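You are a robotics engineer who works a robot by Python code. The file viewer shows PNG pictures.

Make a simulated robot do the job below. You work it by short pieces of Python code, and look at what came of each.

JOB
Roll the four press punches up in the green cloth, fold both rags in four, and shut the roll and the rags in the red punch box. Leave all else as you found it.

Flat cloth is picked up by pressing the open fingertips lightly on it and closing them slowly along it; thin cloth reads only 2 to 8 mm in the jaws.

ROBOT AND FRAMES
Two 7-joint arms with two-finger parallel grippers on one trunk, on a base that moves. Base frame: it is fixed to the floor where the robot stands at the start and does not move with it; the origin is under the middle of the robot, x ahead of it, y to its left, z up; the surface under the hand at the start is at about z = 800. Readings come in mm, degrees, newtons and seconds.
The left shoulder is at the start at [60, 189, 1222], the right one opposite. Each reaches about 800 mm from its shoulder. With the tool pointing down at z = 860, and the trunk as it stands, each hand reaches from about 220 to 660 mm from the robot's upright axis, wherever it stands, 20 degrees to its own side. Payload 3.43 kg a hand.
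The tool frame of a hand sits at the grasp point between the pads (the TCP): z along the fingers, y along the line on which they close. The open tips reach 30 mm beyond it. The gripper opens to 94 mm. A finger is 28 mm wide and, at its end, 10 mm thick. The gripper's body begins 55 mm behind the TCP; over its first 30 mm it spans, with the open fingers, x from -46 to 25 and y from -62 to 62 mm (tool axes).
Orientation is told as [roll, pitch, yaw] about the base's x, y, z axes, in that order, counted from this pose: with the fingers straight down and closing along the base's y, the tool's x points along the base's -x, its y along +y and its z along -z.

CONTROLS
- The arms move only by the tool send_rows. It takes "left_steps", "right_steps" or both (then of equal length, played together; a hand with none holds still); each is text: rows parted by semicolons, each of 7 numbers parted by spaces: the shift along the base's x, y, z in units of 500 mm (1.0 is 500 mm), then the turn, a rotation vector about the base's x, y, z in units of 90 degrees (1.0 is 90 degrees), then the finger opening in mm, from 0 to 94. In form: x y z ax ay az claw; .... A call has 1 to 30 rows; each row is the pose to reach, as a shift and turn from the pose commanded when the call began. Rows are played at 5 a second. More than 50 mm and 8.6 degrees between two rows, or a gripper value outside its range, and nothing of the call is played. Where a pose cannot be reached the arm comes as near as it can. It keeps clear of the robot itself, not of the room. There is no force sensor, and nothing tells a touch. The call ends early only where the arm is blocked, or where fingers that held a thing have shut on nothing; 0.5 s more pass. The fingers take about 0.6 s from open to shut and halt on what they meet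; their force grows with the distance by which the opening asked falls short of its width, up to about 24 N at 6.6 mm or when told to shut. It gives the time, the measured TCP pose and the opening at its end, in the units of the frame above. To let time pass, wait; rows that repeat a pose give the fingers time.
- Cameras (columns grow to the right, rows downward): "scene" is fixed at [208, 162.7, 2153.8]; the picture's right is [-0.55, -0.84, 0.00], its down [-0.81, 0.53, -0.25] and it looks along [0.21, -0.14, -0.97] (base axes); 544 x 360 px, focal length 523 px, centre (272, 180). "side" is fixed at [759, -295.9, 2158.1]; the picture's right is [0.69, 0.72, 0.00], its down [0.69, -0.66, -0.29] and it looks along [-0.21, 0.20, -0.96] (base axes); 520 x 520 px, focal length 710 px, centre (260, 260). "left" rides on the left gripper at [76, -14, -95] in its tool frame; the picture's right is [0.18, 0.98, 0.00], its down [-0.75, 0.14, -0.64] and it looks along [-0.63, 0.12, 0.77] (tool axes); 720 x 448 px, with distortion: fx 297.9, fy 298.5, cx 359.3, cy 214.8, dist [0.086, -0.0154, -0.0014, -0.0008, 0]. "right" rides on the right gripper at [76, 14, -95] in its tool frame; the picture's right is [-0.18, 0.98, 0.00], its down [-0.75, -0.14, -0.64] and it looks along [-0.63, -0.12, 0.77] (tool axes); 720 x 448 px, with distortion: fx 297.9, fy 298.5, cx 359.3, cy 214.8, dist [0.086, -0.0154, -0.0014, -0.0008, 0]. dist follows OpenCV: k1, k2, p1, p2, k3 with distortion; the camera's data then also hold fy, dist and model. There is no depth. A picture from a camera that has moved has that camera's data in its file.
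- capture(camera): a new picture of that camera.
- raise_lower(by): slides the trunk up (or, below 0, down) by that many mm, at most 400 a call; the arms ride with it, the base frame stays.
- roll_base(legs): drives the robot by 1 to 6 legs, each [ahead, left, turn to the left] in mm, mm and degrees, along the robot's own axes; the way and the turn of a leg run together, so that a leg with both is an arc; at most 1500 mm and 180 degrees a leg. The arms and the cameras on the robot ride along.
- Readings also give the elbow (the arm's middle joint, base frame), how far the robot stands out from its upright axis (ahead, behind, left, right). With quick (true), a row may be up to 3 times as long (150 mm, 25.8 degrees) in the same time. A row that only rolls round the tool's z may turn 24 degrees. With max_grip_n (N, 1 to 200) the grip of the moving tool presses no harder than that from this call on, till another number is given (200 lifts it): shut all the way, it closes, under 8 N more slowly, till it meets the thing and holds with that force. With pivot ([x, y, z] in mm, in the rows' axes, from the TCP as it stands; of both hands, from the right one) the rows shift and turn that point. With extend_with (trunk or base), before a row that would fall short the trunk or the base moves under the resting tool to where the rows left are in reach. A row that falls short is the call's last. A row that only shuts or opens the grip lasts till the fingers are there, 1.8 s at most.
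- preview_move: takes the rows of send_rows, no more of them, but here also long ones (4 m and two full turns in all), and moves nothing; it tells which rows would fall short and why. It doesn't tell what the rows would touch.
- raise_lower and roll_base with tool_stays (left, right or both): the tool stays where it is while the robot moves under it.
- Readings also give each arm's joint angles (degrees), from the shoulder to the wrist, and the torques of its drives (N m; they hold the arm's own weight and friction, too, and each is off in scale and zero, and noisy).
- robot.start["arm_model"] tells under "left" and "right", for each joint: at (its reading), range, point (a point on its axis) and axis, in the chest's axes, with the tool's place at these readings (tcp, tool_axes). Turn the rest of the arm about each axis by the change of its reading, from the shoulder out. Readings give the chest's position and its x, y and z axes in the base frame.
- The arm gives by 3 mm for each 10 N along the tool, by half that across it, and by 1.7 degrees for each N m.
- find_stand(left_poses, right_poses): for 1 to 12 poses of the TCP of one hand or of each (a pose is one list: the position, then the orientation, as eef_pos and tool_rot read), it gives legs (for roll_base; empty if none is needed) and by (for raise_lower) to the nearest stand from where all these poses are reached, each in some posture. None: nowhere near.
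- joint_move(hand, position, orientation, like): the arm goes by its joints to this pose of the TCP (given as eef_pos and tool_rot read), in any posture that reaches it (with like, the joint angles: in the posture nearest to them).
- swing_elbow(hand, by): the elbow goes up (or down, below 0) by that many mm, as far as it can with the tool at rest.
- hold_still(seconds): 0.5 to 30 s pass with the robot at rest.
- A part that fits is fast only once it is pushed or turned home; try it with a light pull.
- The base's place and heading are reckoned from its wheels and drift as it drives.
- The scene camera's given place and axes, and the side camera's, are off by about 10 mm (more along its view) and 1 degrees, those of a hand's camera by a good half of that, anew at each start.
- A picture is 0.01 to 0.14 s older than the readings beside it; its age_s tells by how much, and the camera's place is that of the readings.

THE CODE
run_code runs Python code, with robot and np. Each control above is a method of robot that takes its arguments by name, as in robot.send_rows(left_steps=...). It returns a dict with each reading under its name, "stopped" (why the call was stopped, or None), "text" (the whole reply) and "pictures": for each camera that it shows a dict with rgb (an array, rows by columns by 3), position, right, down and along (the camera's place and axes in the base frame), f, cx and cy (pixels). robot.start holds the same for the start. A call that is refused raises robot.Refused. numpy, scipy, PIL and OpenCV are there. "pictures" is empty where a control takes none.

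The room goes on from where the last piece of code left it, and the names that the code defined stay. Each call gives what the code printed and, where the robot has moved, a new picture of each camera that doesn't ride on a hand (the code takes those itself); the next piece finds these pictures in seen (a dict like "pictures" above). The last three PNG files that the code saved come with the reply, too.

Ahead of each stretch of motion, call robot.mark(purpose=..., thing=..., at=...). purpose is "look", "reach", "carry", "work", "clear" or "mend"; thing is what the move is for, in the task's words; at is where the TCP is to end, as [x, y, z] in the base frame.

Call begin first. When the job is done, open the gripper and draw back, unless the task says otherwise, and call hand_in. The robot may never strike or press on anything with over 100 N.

Request:
begin()

```text
The code runs in /workdir/runs/start0.
t: 0.0
left_eef_pos: [326.8, 424.2, 962.5]
left_tool_rot: [-0.2, 0.4, 0.1]
left_finger_gap: 94.1
left_joint angles: [41.4, 31.2, 26.6, 103.3, -0.3, 19.4, -41.0]
left_joint torques: [1.3, -11.77, -8.01, -3.11, -0.06, -0.04, -0.13]
left_elbow: [236.1, 344.1, 1413.2]
right_eef_pos: [319.8, -148.5, 1028.9]
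right_tool_rot: [-0.1, -0.1, 0.0]
right_finger_gap: 94.1
right_joint angles: [-8.7, 1.4, 40.1, 118.3, -0.1, 20.0, 8.8]
right_joint torques: [0.27, -6.68, -6.96, -2.77, 0.04, 0.05, 0.0]
right_elbow: [193.9, -168.0, 1476.0]
trunk travel left (down, up): [-794.0, 196.0]
robot x, y, heading: [1.3, 1.7, 0.1]
stands out: [380.0, 230.0, 490.0, 260.0]
chest position: [1.4, 0.9, 1221.3]
chest axes: [[1.0, 0.0, -0.0011], [0.0, 1.0, -0.0009], [0.0011, 0.0009, 1.0]]
at 0 s; pictures: scene, side
```

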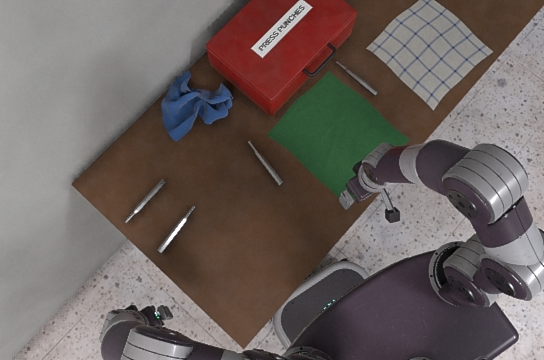

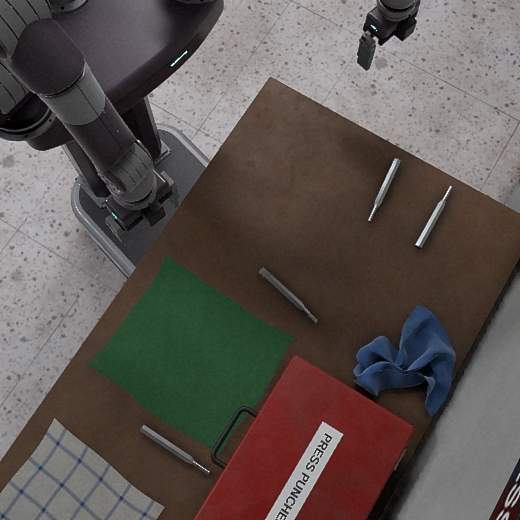

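```python
import numpy as np, cv2
from PIL import Image
print(robot.start.keys())
print(robot.start['arm_model'])
P={}
for c in ['scene','side','left','right']:
    r=robot.capture(camera=c)
    P[c]=r['pictures'][c]
    print(c,{k:v for k,v in P[c].items() if k!='rgb'})
def up(p,name,s=3,crop=None):
    im=p['rgb'] if isinstance(p,dict) else p
    if crop: im=im[crop[1]:crop[3],crop[0]:crop[2]]
    im=cv2.resize(im,None,fx=s,fy=s,interpolation=cv2.INTER_CUBIC)
    Image.fromarray(im).save(name)
up(P['scene'],'scene.png',3)
up(P['side'],'side.png',3)
Image.fromarray(np.vstack([P['left']['rgb'],P['right']['rgb']])).save('hands.png')
```

```text
dict_keys(['stopped', 'text', 't', 'left_eef_pos', 'left_tool_rot', 'left_finger_gap', 'left_joint angles', 'left_joint torques', 'left_elbow', 'right_eef_pos', 'right_tool_rot', 'right_finger_gap', 'right_joint angles', 'right_joint torques', 'right_elbow', 'trunk travel left (down, up)', 'robot x, y, heading', 'stands out', 'chest position', 'chest axes', 'pictures', 'arm_model'])
{'left': {'at': [41.36, 31.18, 26.55, 103.25, -0.33, 19.43, -41.0], 'range': [[-129.0, 129.0], [-18.0, 155.0], [-26.0, 95.0], [2.0, 147.0], [-164.0, 164.0], [-115.0, 55.0], [-172.0, 172.0]], 'point': [[58.8, 187.9, -99.4], [58.7, 187.8, 0.6], [120.2, 242.0, 136.6], [234.8, 342.9, 192.2], [280.6, 383.2, 121.8], [325.8, 423.0, -52.0], [325.4, 422.8, -122.0]], 'axis': [[-0.0011, -0.0009, 1.0], [-0.6608, 0.7506, -0.0001], [-0.6608, 0.7506, -0.0001], [-0.6608, 0.7506, -0.0001], [-0.2456, -0.2161, 0.945], [-0.6568, 0.7541, 0.0018], [0.0056, 0.0025, 1.0]], 'slides': [False, False, False, False, False, False, False], 'tcp': [324.7, 422.5, -257.0], 'tool_axes': [[-1.0, -0.0009, 0.0056], [-0.0009, 1.0, -0.0025], [-0.0056, -0.0025, -1.0]]}, 'right': {'at': [-8.71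, 1.41, 40.13, 118.25, -0.14, 20.03, 8.82], 'range': [[-129.0, 129.0], [-18.0, 155.0], [-26.0, 95.0], [2.0, 147.0], [-164.0, 164.0], [-115.0, 55.0], [-172.0, 172.0]], 'point': [[58.8, -189.8, -99.7], [58.7, -189.9, 0.3], [62.4, -189.4, 159.0], [192.0, -169.6, 255.0], [253.8, -160.1, 185.8], [316.8, -150.3, 13.3], [317.1, -150.3, -56.7]], 'axis': [[0.0011, 0.0009, -1.0], [-0.1515, 0.9885, 0.0007], [-0.1515, 0.9885, 0.0007], [-0.1515, 0.9885, 0.0007], [0.3425, 0.0531, -0.938], [-0.1538, 0.9881, -0.0002], [0.0043, 0.0005, -1.0]], 'slides': [False, False, False, False, False, False, False], 'tcp': [317.6, -150.2, -191.7], 'tool_axes': [[-1.0, -0.0005, -0.0043], [-0.0005, 1.0, 0.0005], [0.0043, 0.0005, -1.0]]}}
scene {'position': array([ 208. ,  162.7, 2153.8]), 'right': array([-0.5468, -0.8373,  0.    ]), 'down': array([-0.8109,  0.5295, -0.2493]), 'along': array([ 0.2087, -0.1363, -0.9684]), 'f': 523.1, 'cx': 272.0, 'cy': 180.0, 'age_s': 0.103}
side {'position': array([ 759. , -295.9, 2158.1]), 'right': array([0.6897, 0.7241, 0.    ]), 'down': array([ 0.6921, -0.6593, -0.2939]), 'along': array([-0.2128,  0.2027, -0.9558]), 'f': 710.5, 'cx': 260.0, 'cy': 260.0, 'age_s': 0.108}
left {'position': array([ 251.9,  410.6, 1056.9]), 'right': array([-0.1851,  0.9827, -0.003 ]), 'down': array([0.7582, 0.1448, 0.6357]), 'along': array([ 0.6252,  0.1154, -0.7719]), 'f': 297.9, 'cx': 359.3, 'cy': 214.8, 'fy': 298.5, 'dist': array([ 0.086 , -0.0154, -0.0014, -0.0008,  0.    ]), 'model': 'radial', 'age_s': 0.042}
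right {'position': array([ 243.6, -134.7, 1124.9]), 'right': array([ 1.838e-01,  9.830e-01, -9.000e-04]), 'down': array([ 0.7521, -0.1399,  0.644 ]), 'along': array([ 0.6329, -0.1191, -0.765 ]), 'f': 297.9, 'cx': 359.3, 'cy': 214.8, 'fy': 298.5, 'dist': array([ 0.086 , -0.0154, -0.0014, -0.0008,  0.    ]), 'model': 'radial', 'age_s': 0.044}
at 0 s; pictures: scene.png, side.png, hands.png
```

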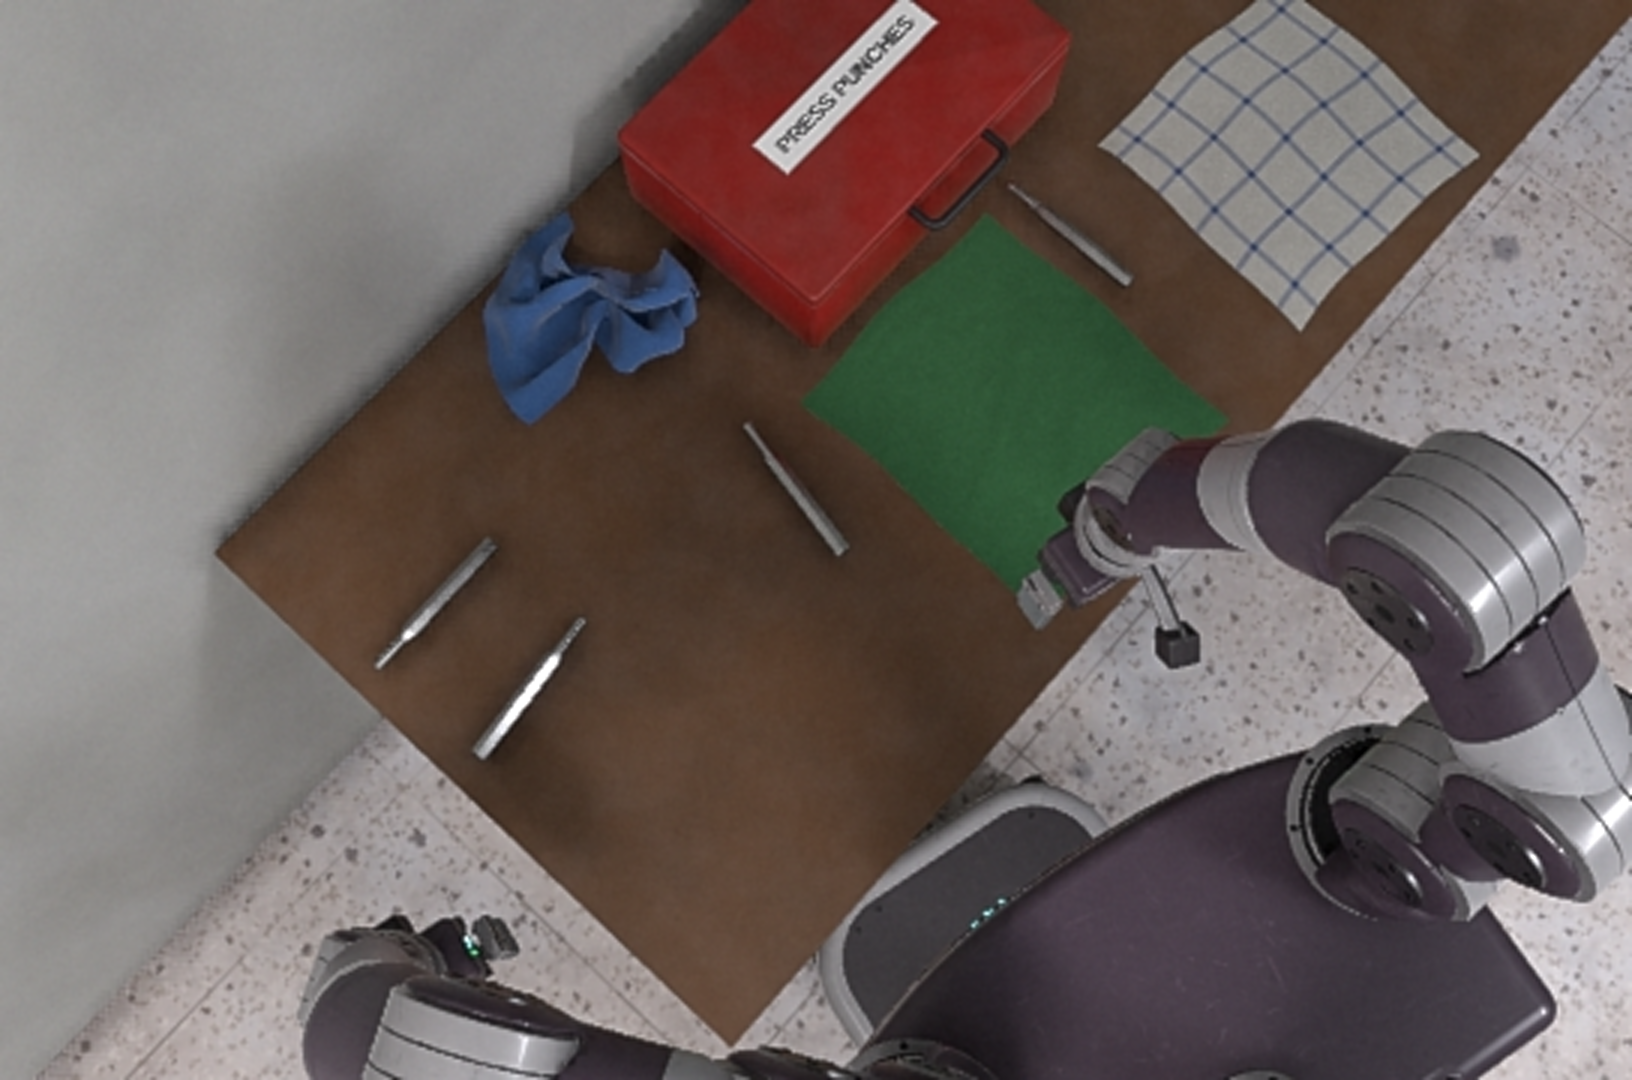

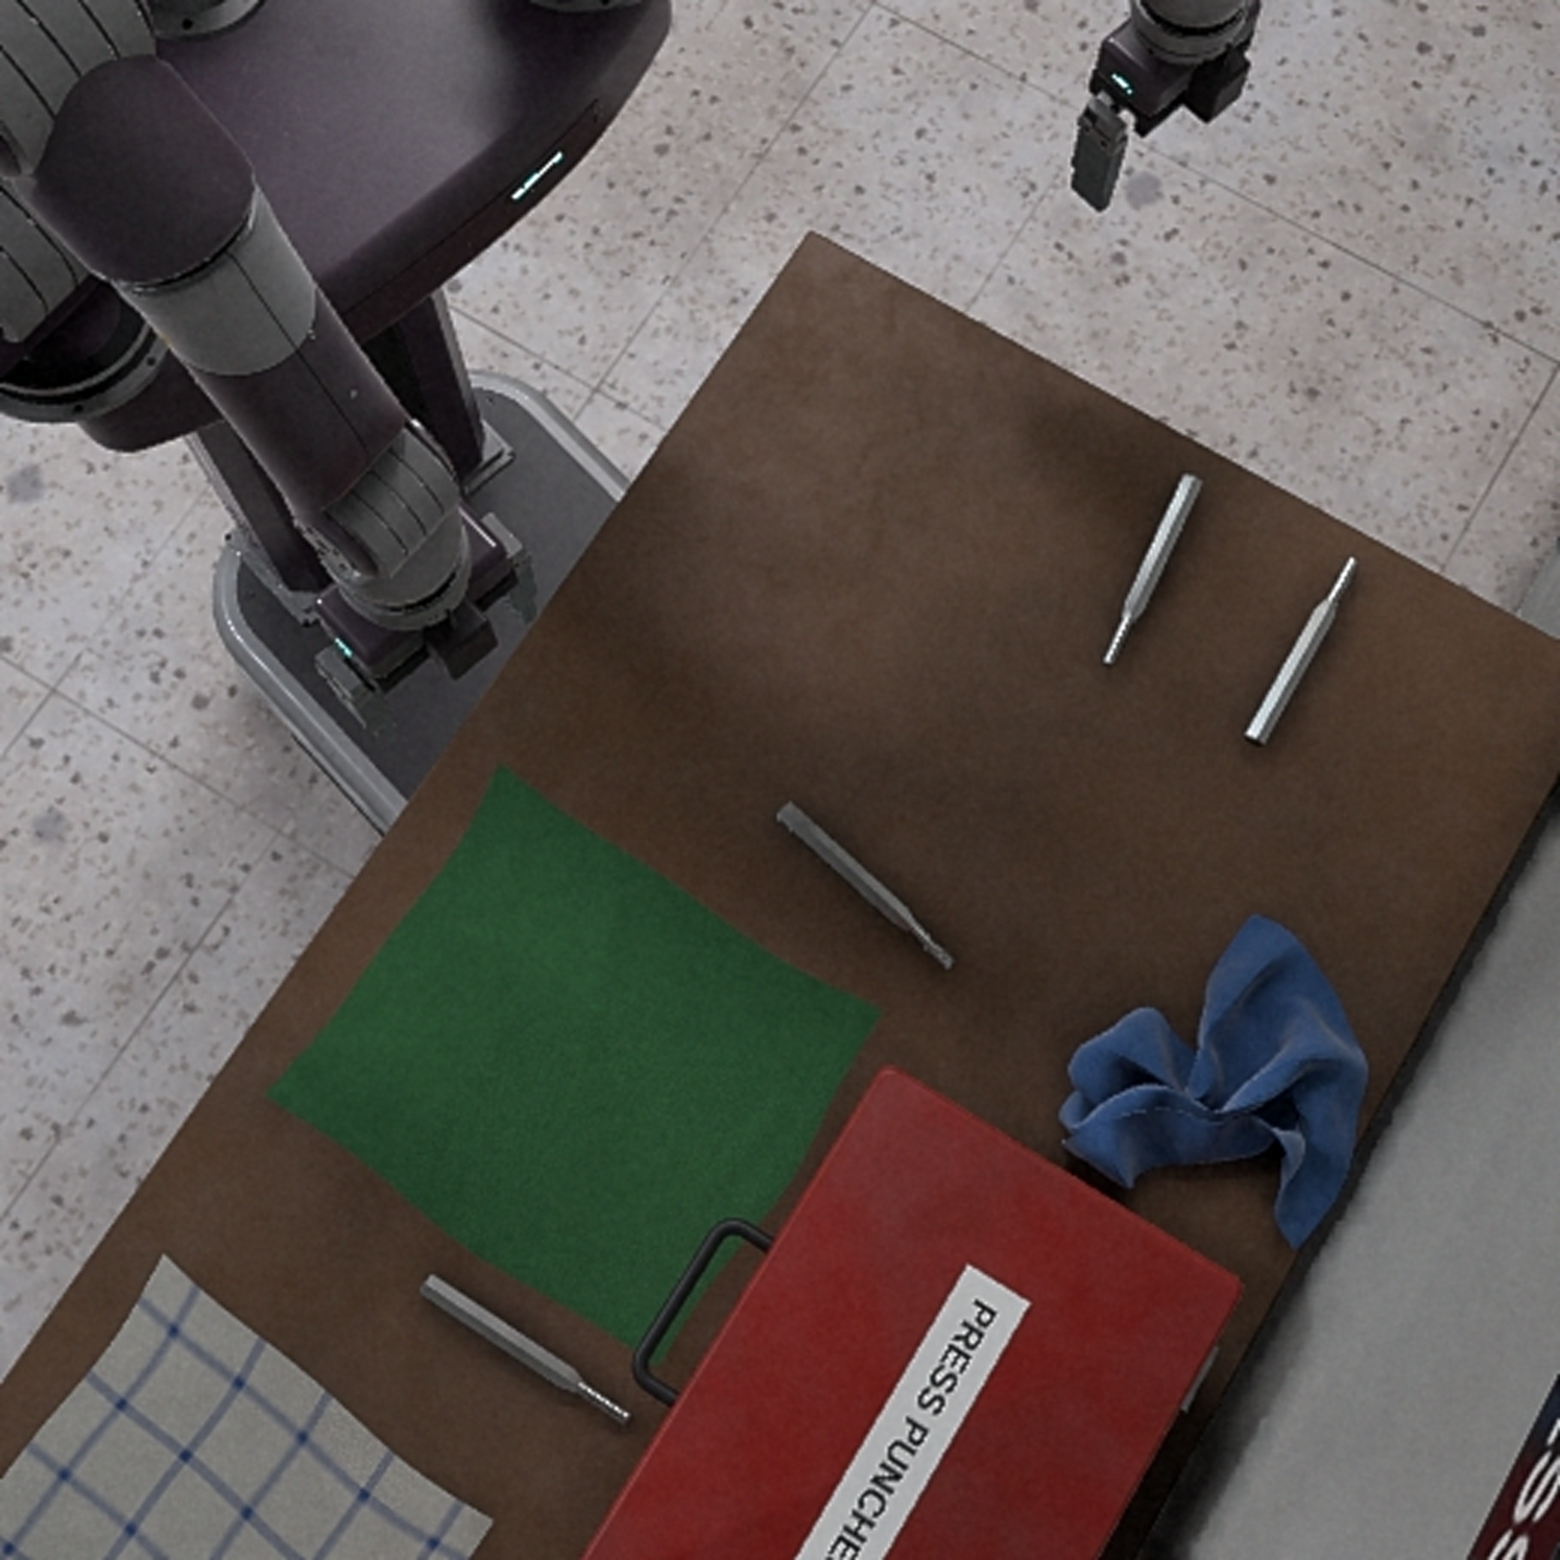

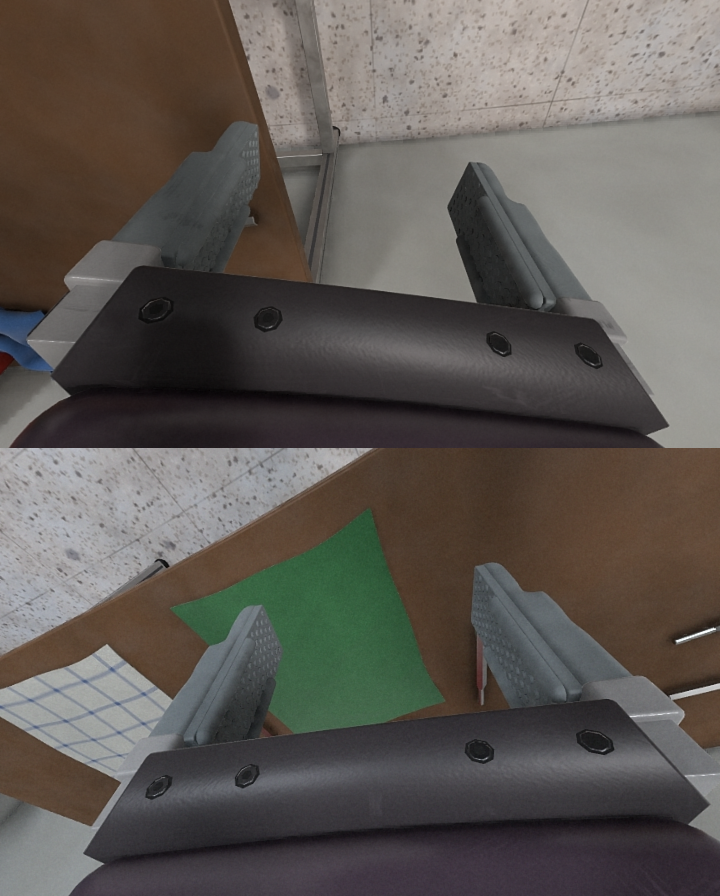

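```python
from scipy.spatial.transform import Rotation as Rot
def ray(p,uv):
    u,v=uv
    if 'dist' in p:
        K=np.array([[p['f'],0,p['cx']],[0,p['fy'],p['cy']],[0,0,1]])
        n=cv2.undistortPointsIter(np.array([[[u,v]]],float),K,np.array(p['dist']),None,None,(cv2.TERM_CRITERIA_COUNT|cv2.TERM_CRITERIA_EPS,50,1e-8))[0,0]
    else: n=[(u-p['cx'])/p['f'],(v-p['cy'])/p['f']]
    d=p['along']+n[0]*p['right']+n[1]*p['down']
    return np.array(p['position'],float),d/np.linalg.norm(d)
def onz(p,uv,z=800):
    o,d=ray(p,uv); return o+d*(z-o[2])/d[2]
def proj(p,X):
    X=np.asarray(X,float); D=X-p['position']
    z=D@p['along']; x=D@p['right']/z; y=D@p['down']/z
    if 'dist' in p:
        k1,k2,p1,p2,k3=p['dist']; r2=x*x+y*y; r2c=np.minimum(r2,3.5); g=1+k1*r2c+k2*r2c**2
        x,y=x*g+2*p1*x*y+p2*(r2+2*x*x),y*g+p1*(r2+2*y*y)+2*p2*x*y
        uv=np.stack([x*p['f']+p['cx'],y*p['fy']+p['cy']],-1)
    else: uv=np.stack([x*p['f']+p['cx'],y*p['f']+p['cy']],-1)
    uv[z<=0]=-1e4
    return uv
def tri(*obs):
    A=np.zeros((3,3));b=np.zeros(3);L=[]
    for p,uv in obs:
        o,d=ray(p,uv);M=np.eye(3)-np.outer(d,d);A+=M;b+=M@o;L.append((M,o))
    X=np.linalg.solve(A,b);return X,[round(float(np.linalg.norm(M@(X-o))),1) for M,o in L]
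def ortho(p,z=800,xr=(200,950),yr=(-800,450),s=1.2,grid=50):
    # top view: up = +x, left=+y
    xs=np.arange(xr[1],xr[0],-1/s); ys=np.arange(yr[1],yr[0],-1/s)
    Y,X=np.meshgrid(ys,xs); W=np.stack([X,Y,np.full_like(X,z)],-1)
    uv=proj(p,W).astype(np.float32)
    im=cv2.remap(p['rgb'],uv[...,0],uv[...,1],cv2.INTER_CUBIC)
    im=np.ascontiguousarray(im)
    if grid:
        ov=im.copy()
        for x in range(int(np.ceil(xr[0]/grid)*grid),int(xr[1]),grid):
            r=int(round((xr[1]-x)*s)); cv2.line(ov,(0,r),(im.shape[1],r),(255,255,0),1); cv2.putText(im,str(x),(2,r-2),0,0.4,(255,255,255),1);cv2.putText(ov,str(x),(2,r-2),0,0.4,(255,255,255),1)
        for y in range(int(np.ceil(yr[0]/grid)*grid),int(yr[1]),grid):
            c=int(round((yr[1]-y)*s)); cv2.line(ov,(c,0),(c,im.shape[0]),(255,255,0),1); cv2.putText(im,str(y),(c+2,12),0,0.4,(255,255,255),1);cv2.putText(ov,str(y),(c+2,12),0,0.4,(255,255,255),1)
        im=cv2.addWeighted(ov,0.25,im,0.75,0)
    return im
def save(im,n): Image.fromarray(im).save(n)
np.set_printoptions(precision=1,suppress=True)
def s3(u,v): return ((u+.5)/3-.5,(v+.5)/3-.5)
pairs={'table near-left':((733,1045),(812,232)),'green nearleft?':None,'green far-left':((803,403),(881,1014)),'green near-right':((1229,421),(267,1095)),'green far right':((988,213),(660,1366)),
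'check near-left':((1301,331),(163,1254)),'check far-left':((1099,146),(492,1521)),'lid front left':((815,303),(888,1068)),'lid back left':((620,135),(1241,1283)),'label a':((753,146),(1030,1304)),'label b':((787,175),(967,1264)),
'p1 tip':((379,666),(1351,560)),'p1 butt':((491,543),(1254,741)),'p2 tip':((582,621),(1108,661)),'p2 butt':((480,753),(1191,478)),'p3 tip':((748,425),(950,965)),'p3 butt':((842,551),(785,809)),'p4 tip':((1011,186),(628,1419)),'p4 butt':((1128,281),(426,1284)),'handle L':((932,226),(727,1224)),'handle R':((1005,153),(638,1370))}
for k,v in pairs.items():
    if v: print(k,*tri((P['scene'],s3(*v[0])),(P['side'],s3(*v[1]))))
save(ortho(P['scene']),'o1.png');save(ortho(P['side']),'o2.png');save(ortho(P['right']),'o3.png')
```

```text
table near-left [186.  267.4 847.9] [9.0, 9.0]
green far-left [613.  -78.7 823.4] [6.8, 6.8]
green near-right [ 387.5 -390.   825.5] [2.7, 2.7]
green far right [ 675.3 -325.2  820.2] [5.6, 5.6]
check near-left [ 419.8 -497.3  825.5] [1.3, 1.3]
check far-left [ 673.7 -455.4  816.9] [2.4, 2.4]
lid front left [ 649.7 -115.7  930. ] [6.8, 6.8]
lid back left [872.  -58.8 933. ] [8.1, 8.1]
label a [ 799.9 -150.8  930.9] [6.2, 6.2]
label b [ 760.3 -160.5  931.2] [5.8, 5.8]
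p1 tip [610.  356.3 840.9] [10.8, 10.8]
p1 butt [652.3 221.2 832.5] [8.5, 8.5]
p2 tip [548.4 190.7 837.2] [8.6, 8.6]
p2 butt [497.1 320.2 848.1] [10.0, 10.0]
p3 tip [621.2 -25.7 827.8] [6.9, 6.9]
p3 butt [476.4 -31.4 836.8] [6.0, 6.0]
p4 tip [ 685.3 -359.2  820.8] [4.7, 4.7]
p4 butt [ 544.6 -392.8  829.2] [2.1, 2.1]
handle L [ 652.5 -240.9  927.4] [3.0, 3.0]
handle R [ 675.9 -332.2  925.5] [3.8, 3.8]
at 0 s; pictures: o1.png, o2.png, o3.png
```

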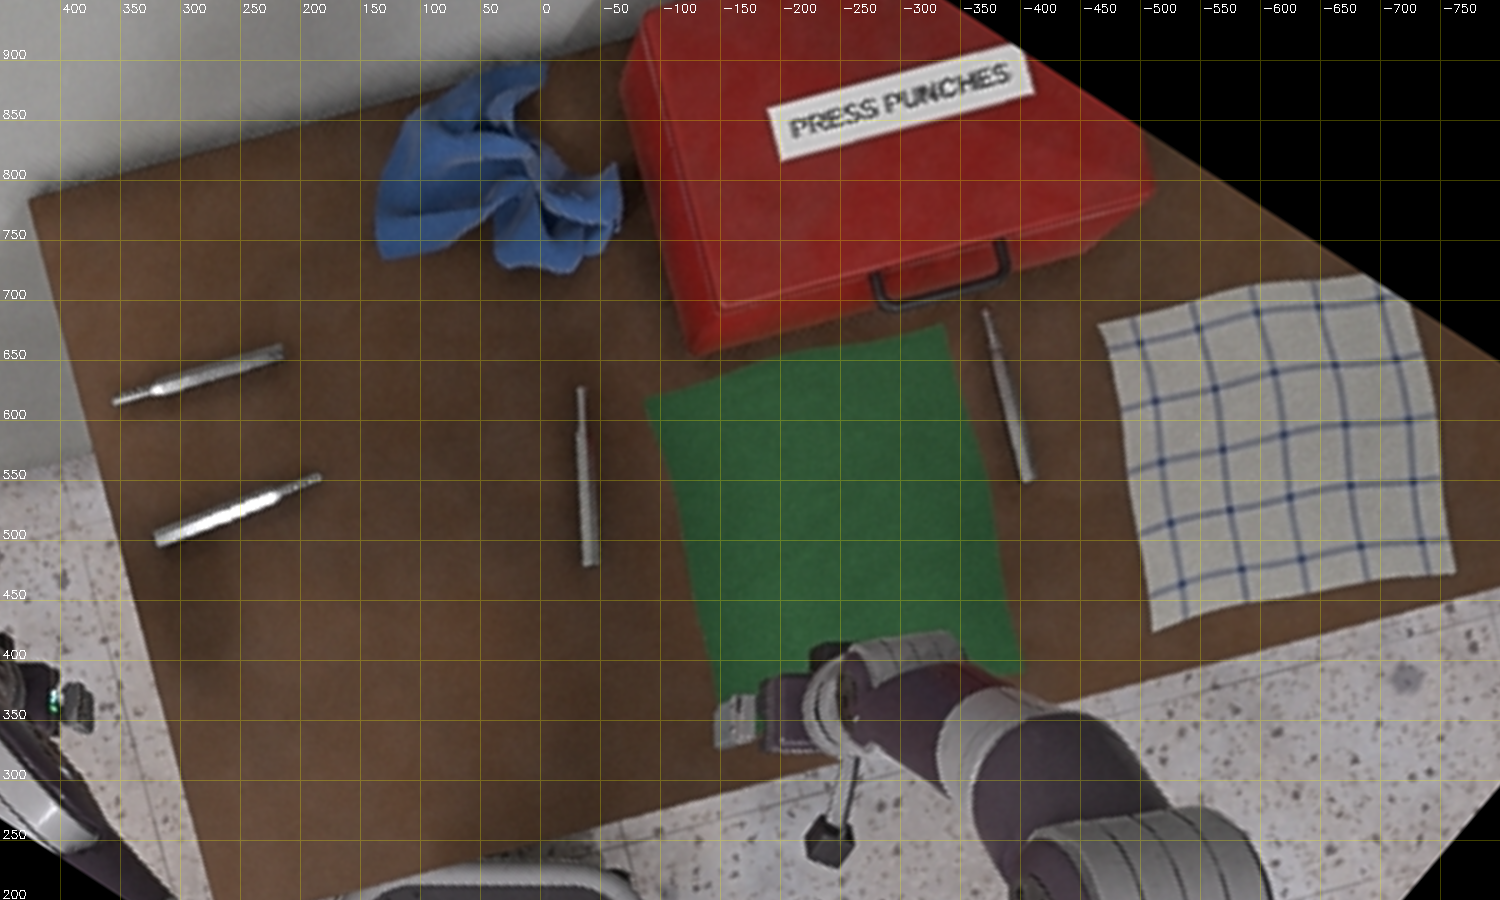

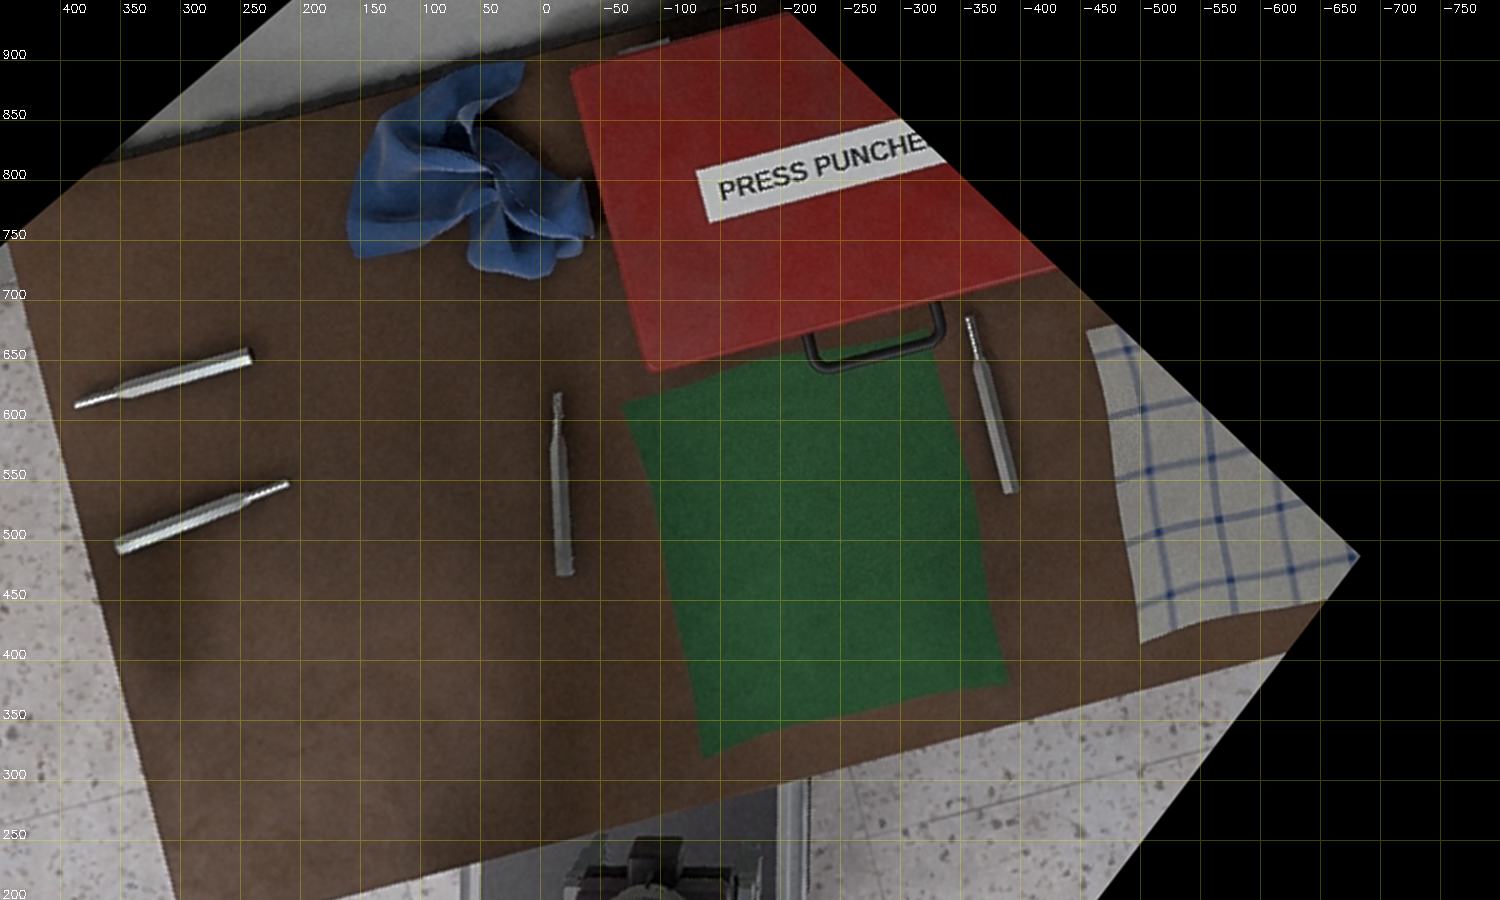

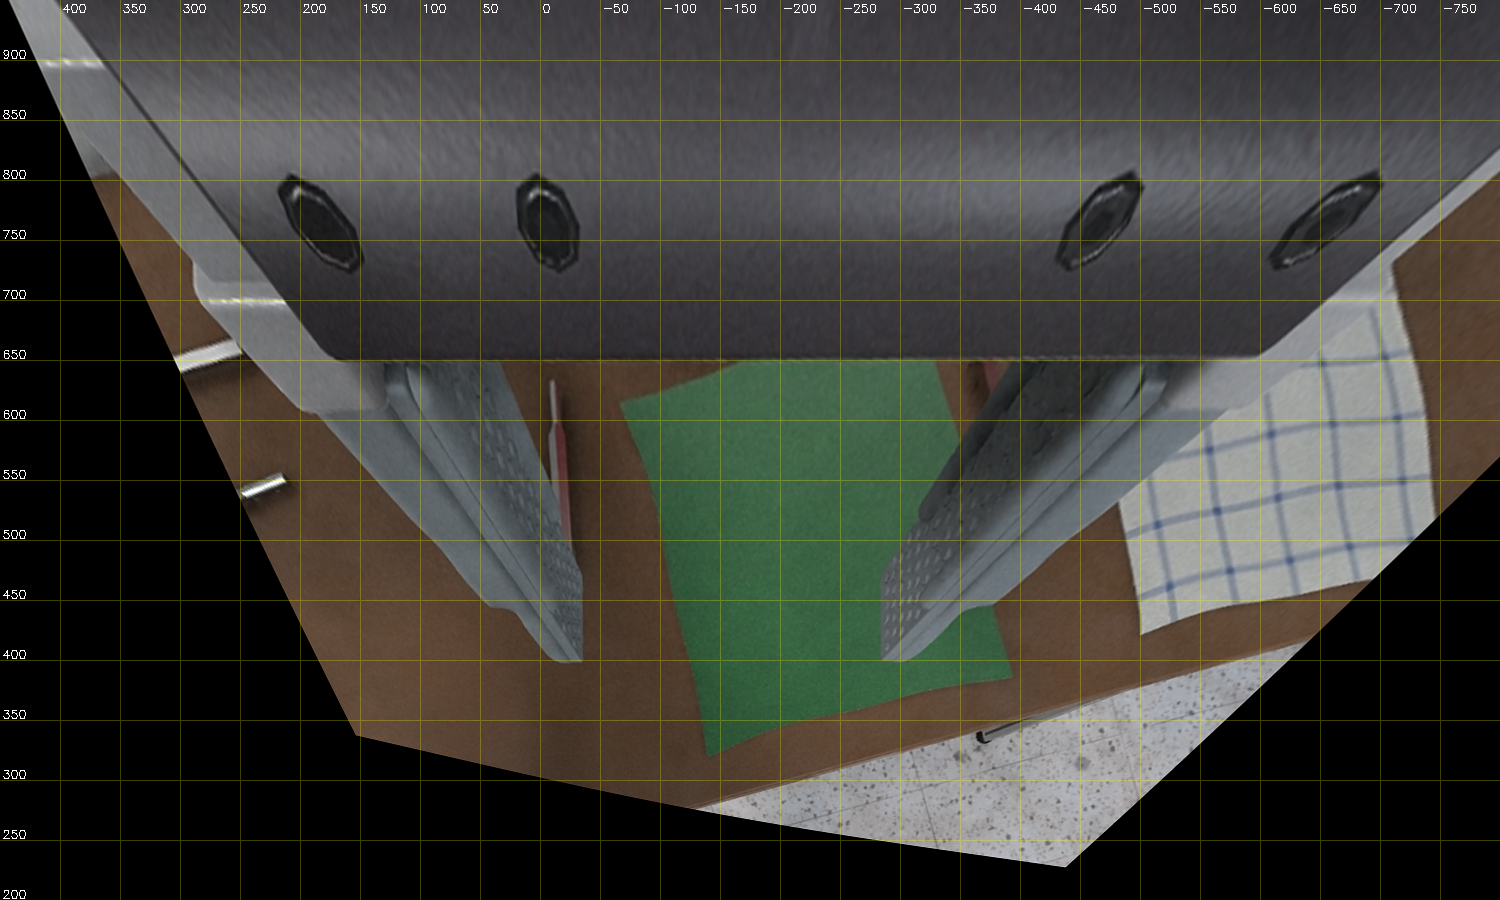

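```python
def crop(p,c,h=40,s=6,marks=None,step=10):
    im=p['rgb'] if isinstance(p,dict) else p
    hx,hy=(h,h) if np.isscalar(h) else h
    x0,y0=int(c[0]-hx),int(c[1]-hy)
    M=np.array([[s,0,-x0*s+(s-1)/2],[0,s,-y0*s+(s-1)/2]],float)
    o=cv2.warpAffine(im,M,(int(2*hx*s),int(2*hy*s)),flags=cv2.INTER_CUBIC)
    for x in range(int(np.ceil(x0/step)*step),int(x0+2*hx),step):
        X=int((x-x0)*s+(s-1)/2); cv2.line(o,(X,0),(X,6),(255,255,0),1); cv2.putText(o,str(x),(X-10,17),0,0.35,(255,255,0),1)
    for y in range(int(np.ceil(y0/step)*step),int(y0+2*hy),step):
        Y=int((y-y0)*s+(s-1)/2); cv2.line(o,(0,Y),(6,Y),(255,255,0),1); cv2.putText(o,str(y),(8,Y+4),0,0.35,(255,255,0),1)
    if marks is not None:
        for m in marks:
            cv2.drawMarker(o,(int(round((m[0]-x0)*s+(s-1)/2)),int(round((m[1]-y0)*s+(s-1)/2))),(255,0,255),cv2.MARKER_CROSS,9,1)
    return o
def avgcap(c,n=6):
    ps=[robot.capture(camera=c)['pictures'][c] for i in range(n)]
    p=dict(ps[-1]); p['rgb']=np.mean([q['rgb'].astype(float) for q in ps],0).round().astype(np.uint8); return p
P0={c:avgcap(c) for c in ['scene','side','left','right']}
def gam(im,g=0.7): return (255*(im/255.)**g).astype(np.uint8)
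up(P0['right'],'r.png',2); up(P0['left'],'l.png',2)
save(gam(crop(P0['scene'],(290,65),(100,65),8)),'box.png')
```

```text
at 0 s; pictures: r.png, l.png, box.png
```

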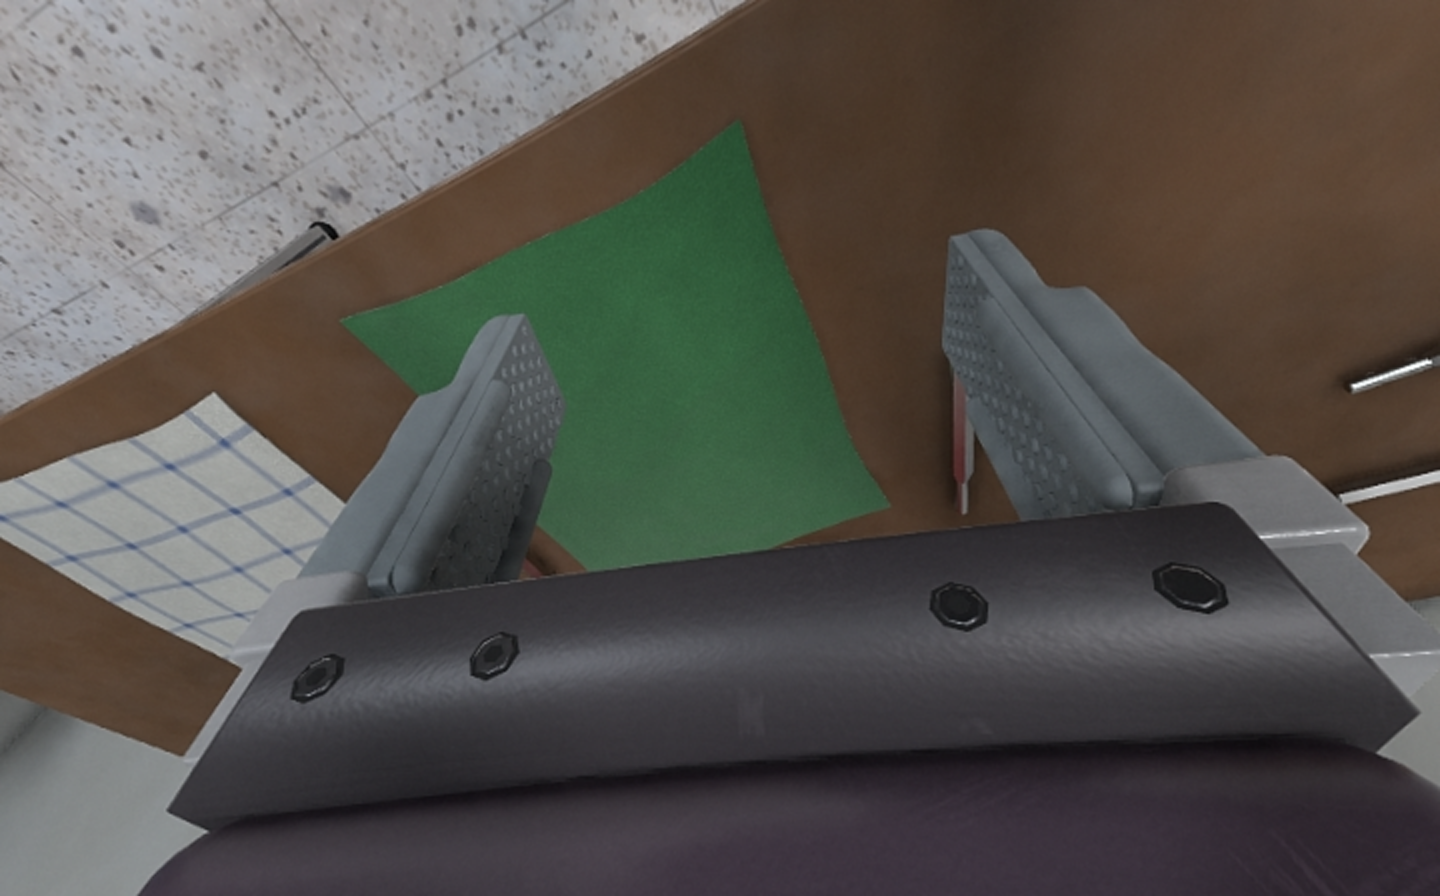

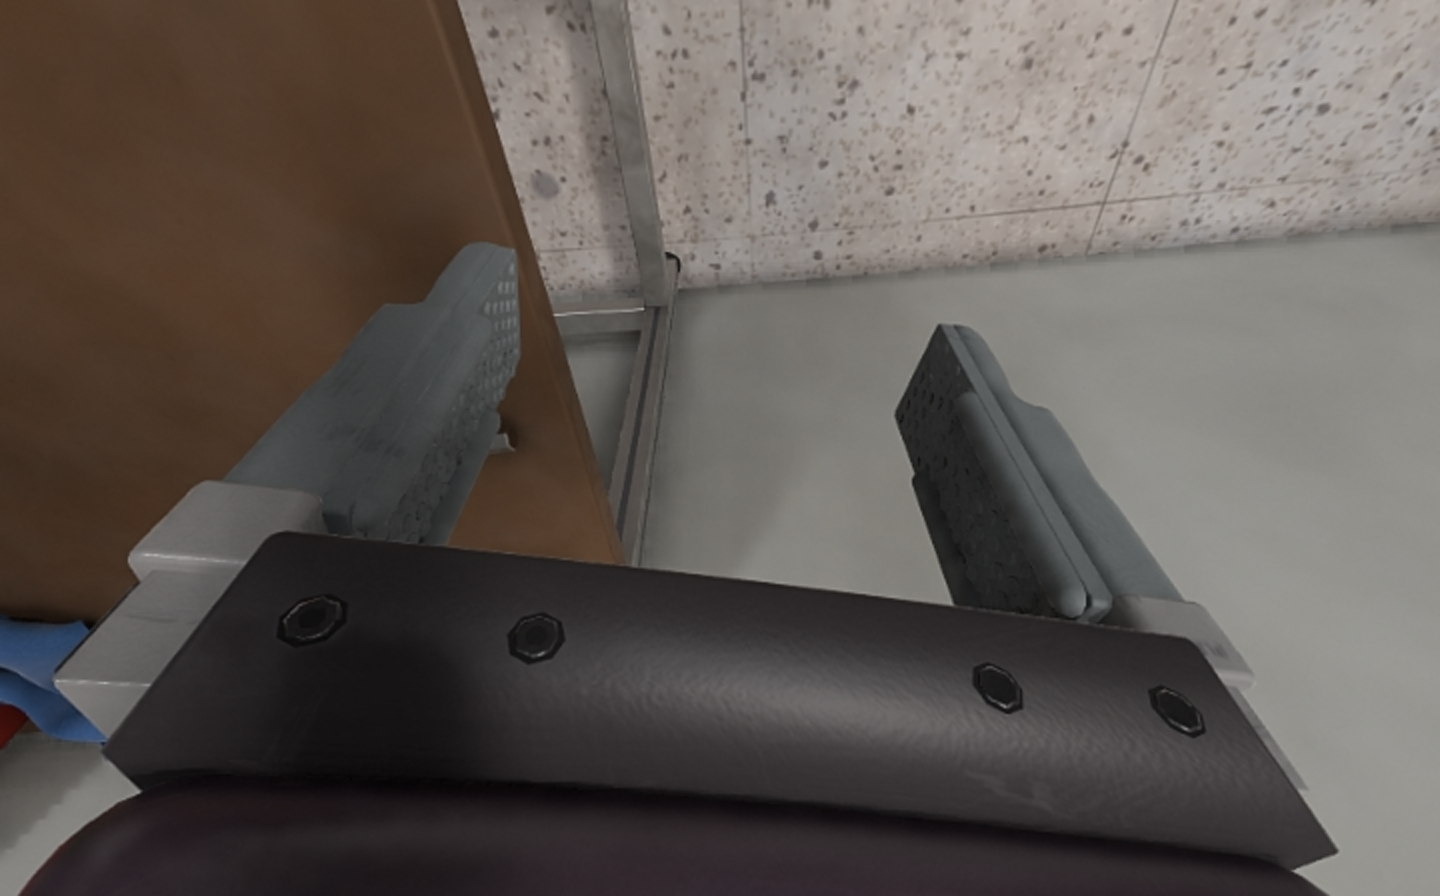

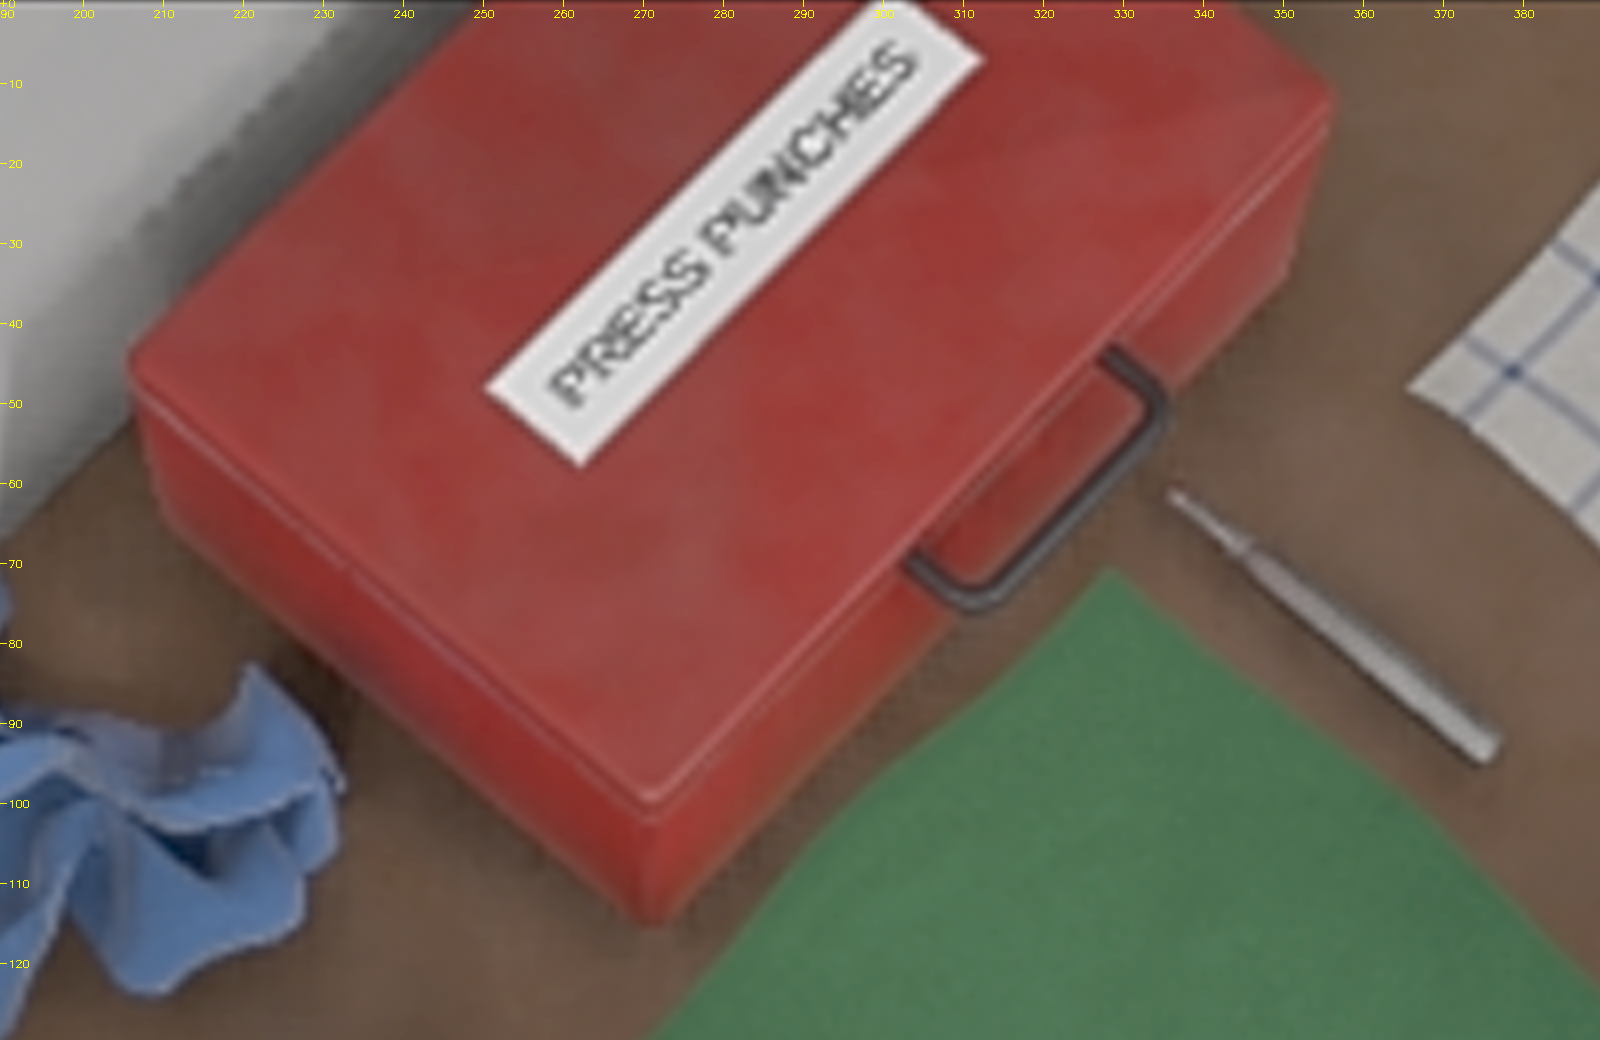

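```python
R0=np.diag([-1.,1,-1])
def Rt(rpy): return Rot.from_euler('xyz',rpy,degrees=True).as_matrix()@R0
def rpy(R): return Rot.from_matrix(R@R0.T).as_euler('xyz',degrees=True)
st=robot.start
def s2(u,v): return ((u+.5)/2-.5,(v+.5)/2-.5)
for h,obs in [('right',[(524,314),(566,410),(949,238),(944,345)]),('left',[(516,252),(520,352),(941,324),(895,416)])]:
    R=Rt(st[h+'_tool_rot']);t=np.array(st[h+'_eef_pos']);p=P0[h]
    print(h,'mount',R.T@(p['position']-t),np.round(R.T@p['right'],3).tolist(),np.round(R.T@p['down'],3).tolist(),np.round(R.T@p['along'],3).tolist())
    for c,o in zip([(14,-47,30),(-14,-47,30),(14,47,30),(-14,47,30)],obs):
        O,d=ray(p,s2(*o));O=R.T@(O-t);d=R.T@d
        print(c,proj(p,(t+R@np.array(c))[None])[0],s2(*o),O+d*(30-O[2])/d[2])
save(ortho(P0['scene'],z=0,xr=(-500,1100),yr=(-1500,1000),s=.6,grid=100),'o1.png')
save(ortho(P0['side'],z=0,xr=(-500,1100),yr=(-1500,1000),s=.6,grid=100),'o2.png')
a=ortho(P0['right'],z=0,xr=(-500,1100),yr=(-1500,1000),s=.6,grid=100);b=ortho(P0['left'],z=0,xr=(-500,1100),yr=(-1500,1000),s=.6,grid=100)
a[:,:500]=b[:,:500];save(a,'o3.png')
```

```text
right mount [ 76.   13.6 -96.2] [-0.184, 0.983, -0.0] [-0.753, -0.141, -0.642] [-0.632, -0.118, 0.766]
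(14, -47, 30) [257.4 160.2] (261.75, 156.75) [ 15.4 -44.3  30. ]
(-14, -47, 30) [278.8 206. ] (282.75, 204.75) [-13.6 -44.7  30. ]
(14, 47, 30) [460.6 124.9] (474.25, 118.75) [15.6 52.5 30. ]
(-14, 47, 30) [458.4 178.6] (471.75, 172.25) [-11.5  53.2  30. ]
left mount [ 75.6 -13.8 -93.8] [0.183, 0.983, 0.001] [-0.754, 0.141, -0.641] [-0.631, 0.117, 0.767]
(14, -47, 30) [257.  126.6] (257.75, 125.75) [ 14.4 -46.7  30. ]
(-14, -47, 30) [259.4 180.8] (259.75, 175.75) [-11.  -46.7  30. ]
(14, 47, 30) [463.2 162.4] (470.25, 161.75) [14.9 50.  30. ]
(-14, 47, 30) [441.4 208.5] (447.25, 207.75) [-13.   49.8  30. ]
at 0 s; pictures: o1.png, o2.png, o3.png
```

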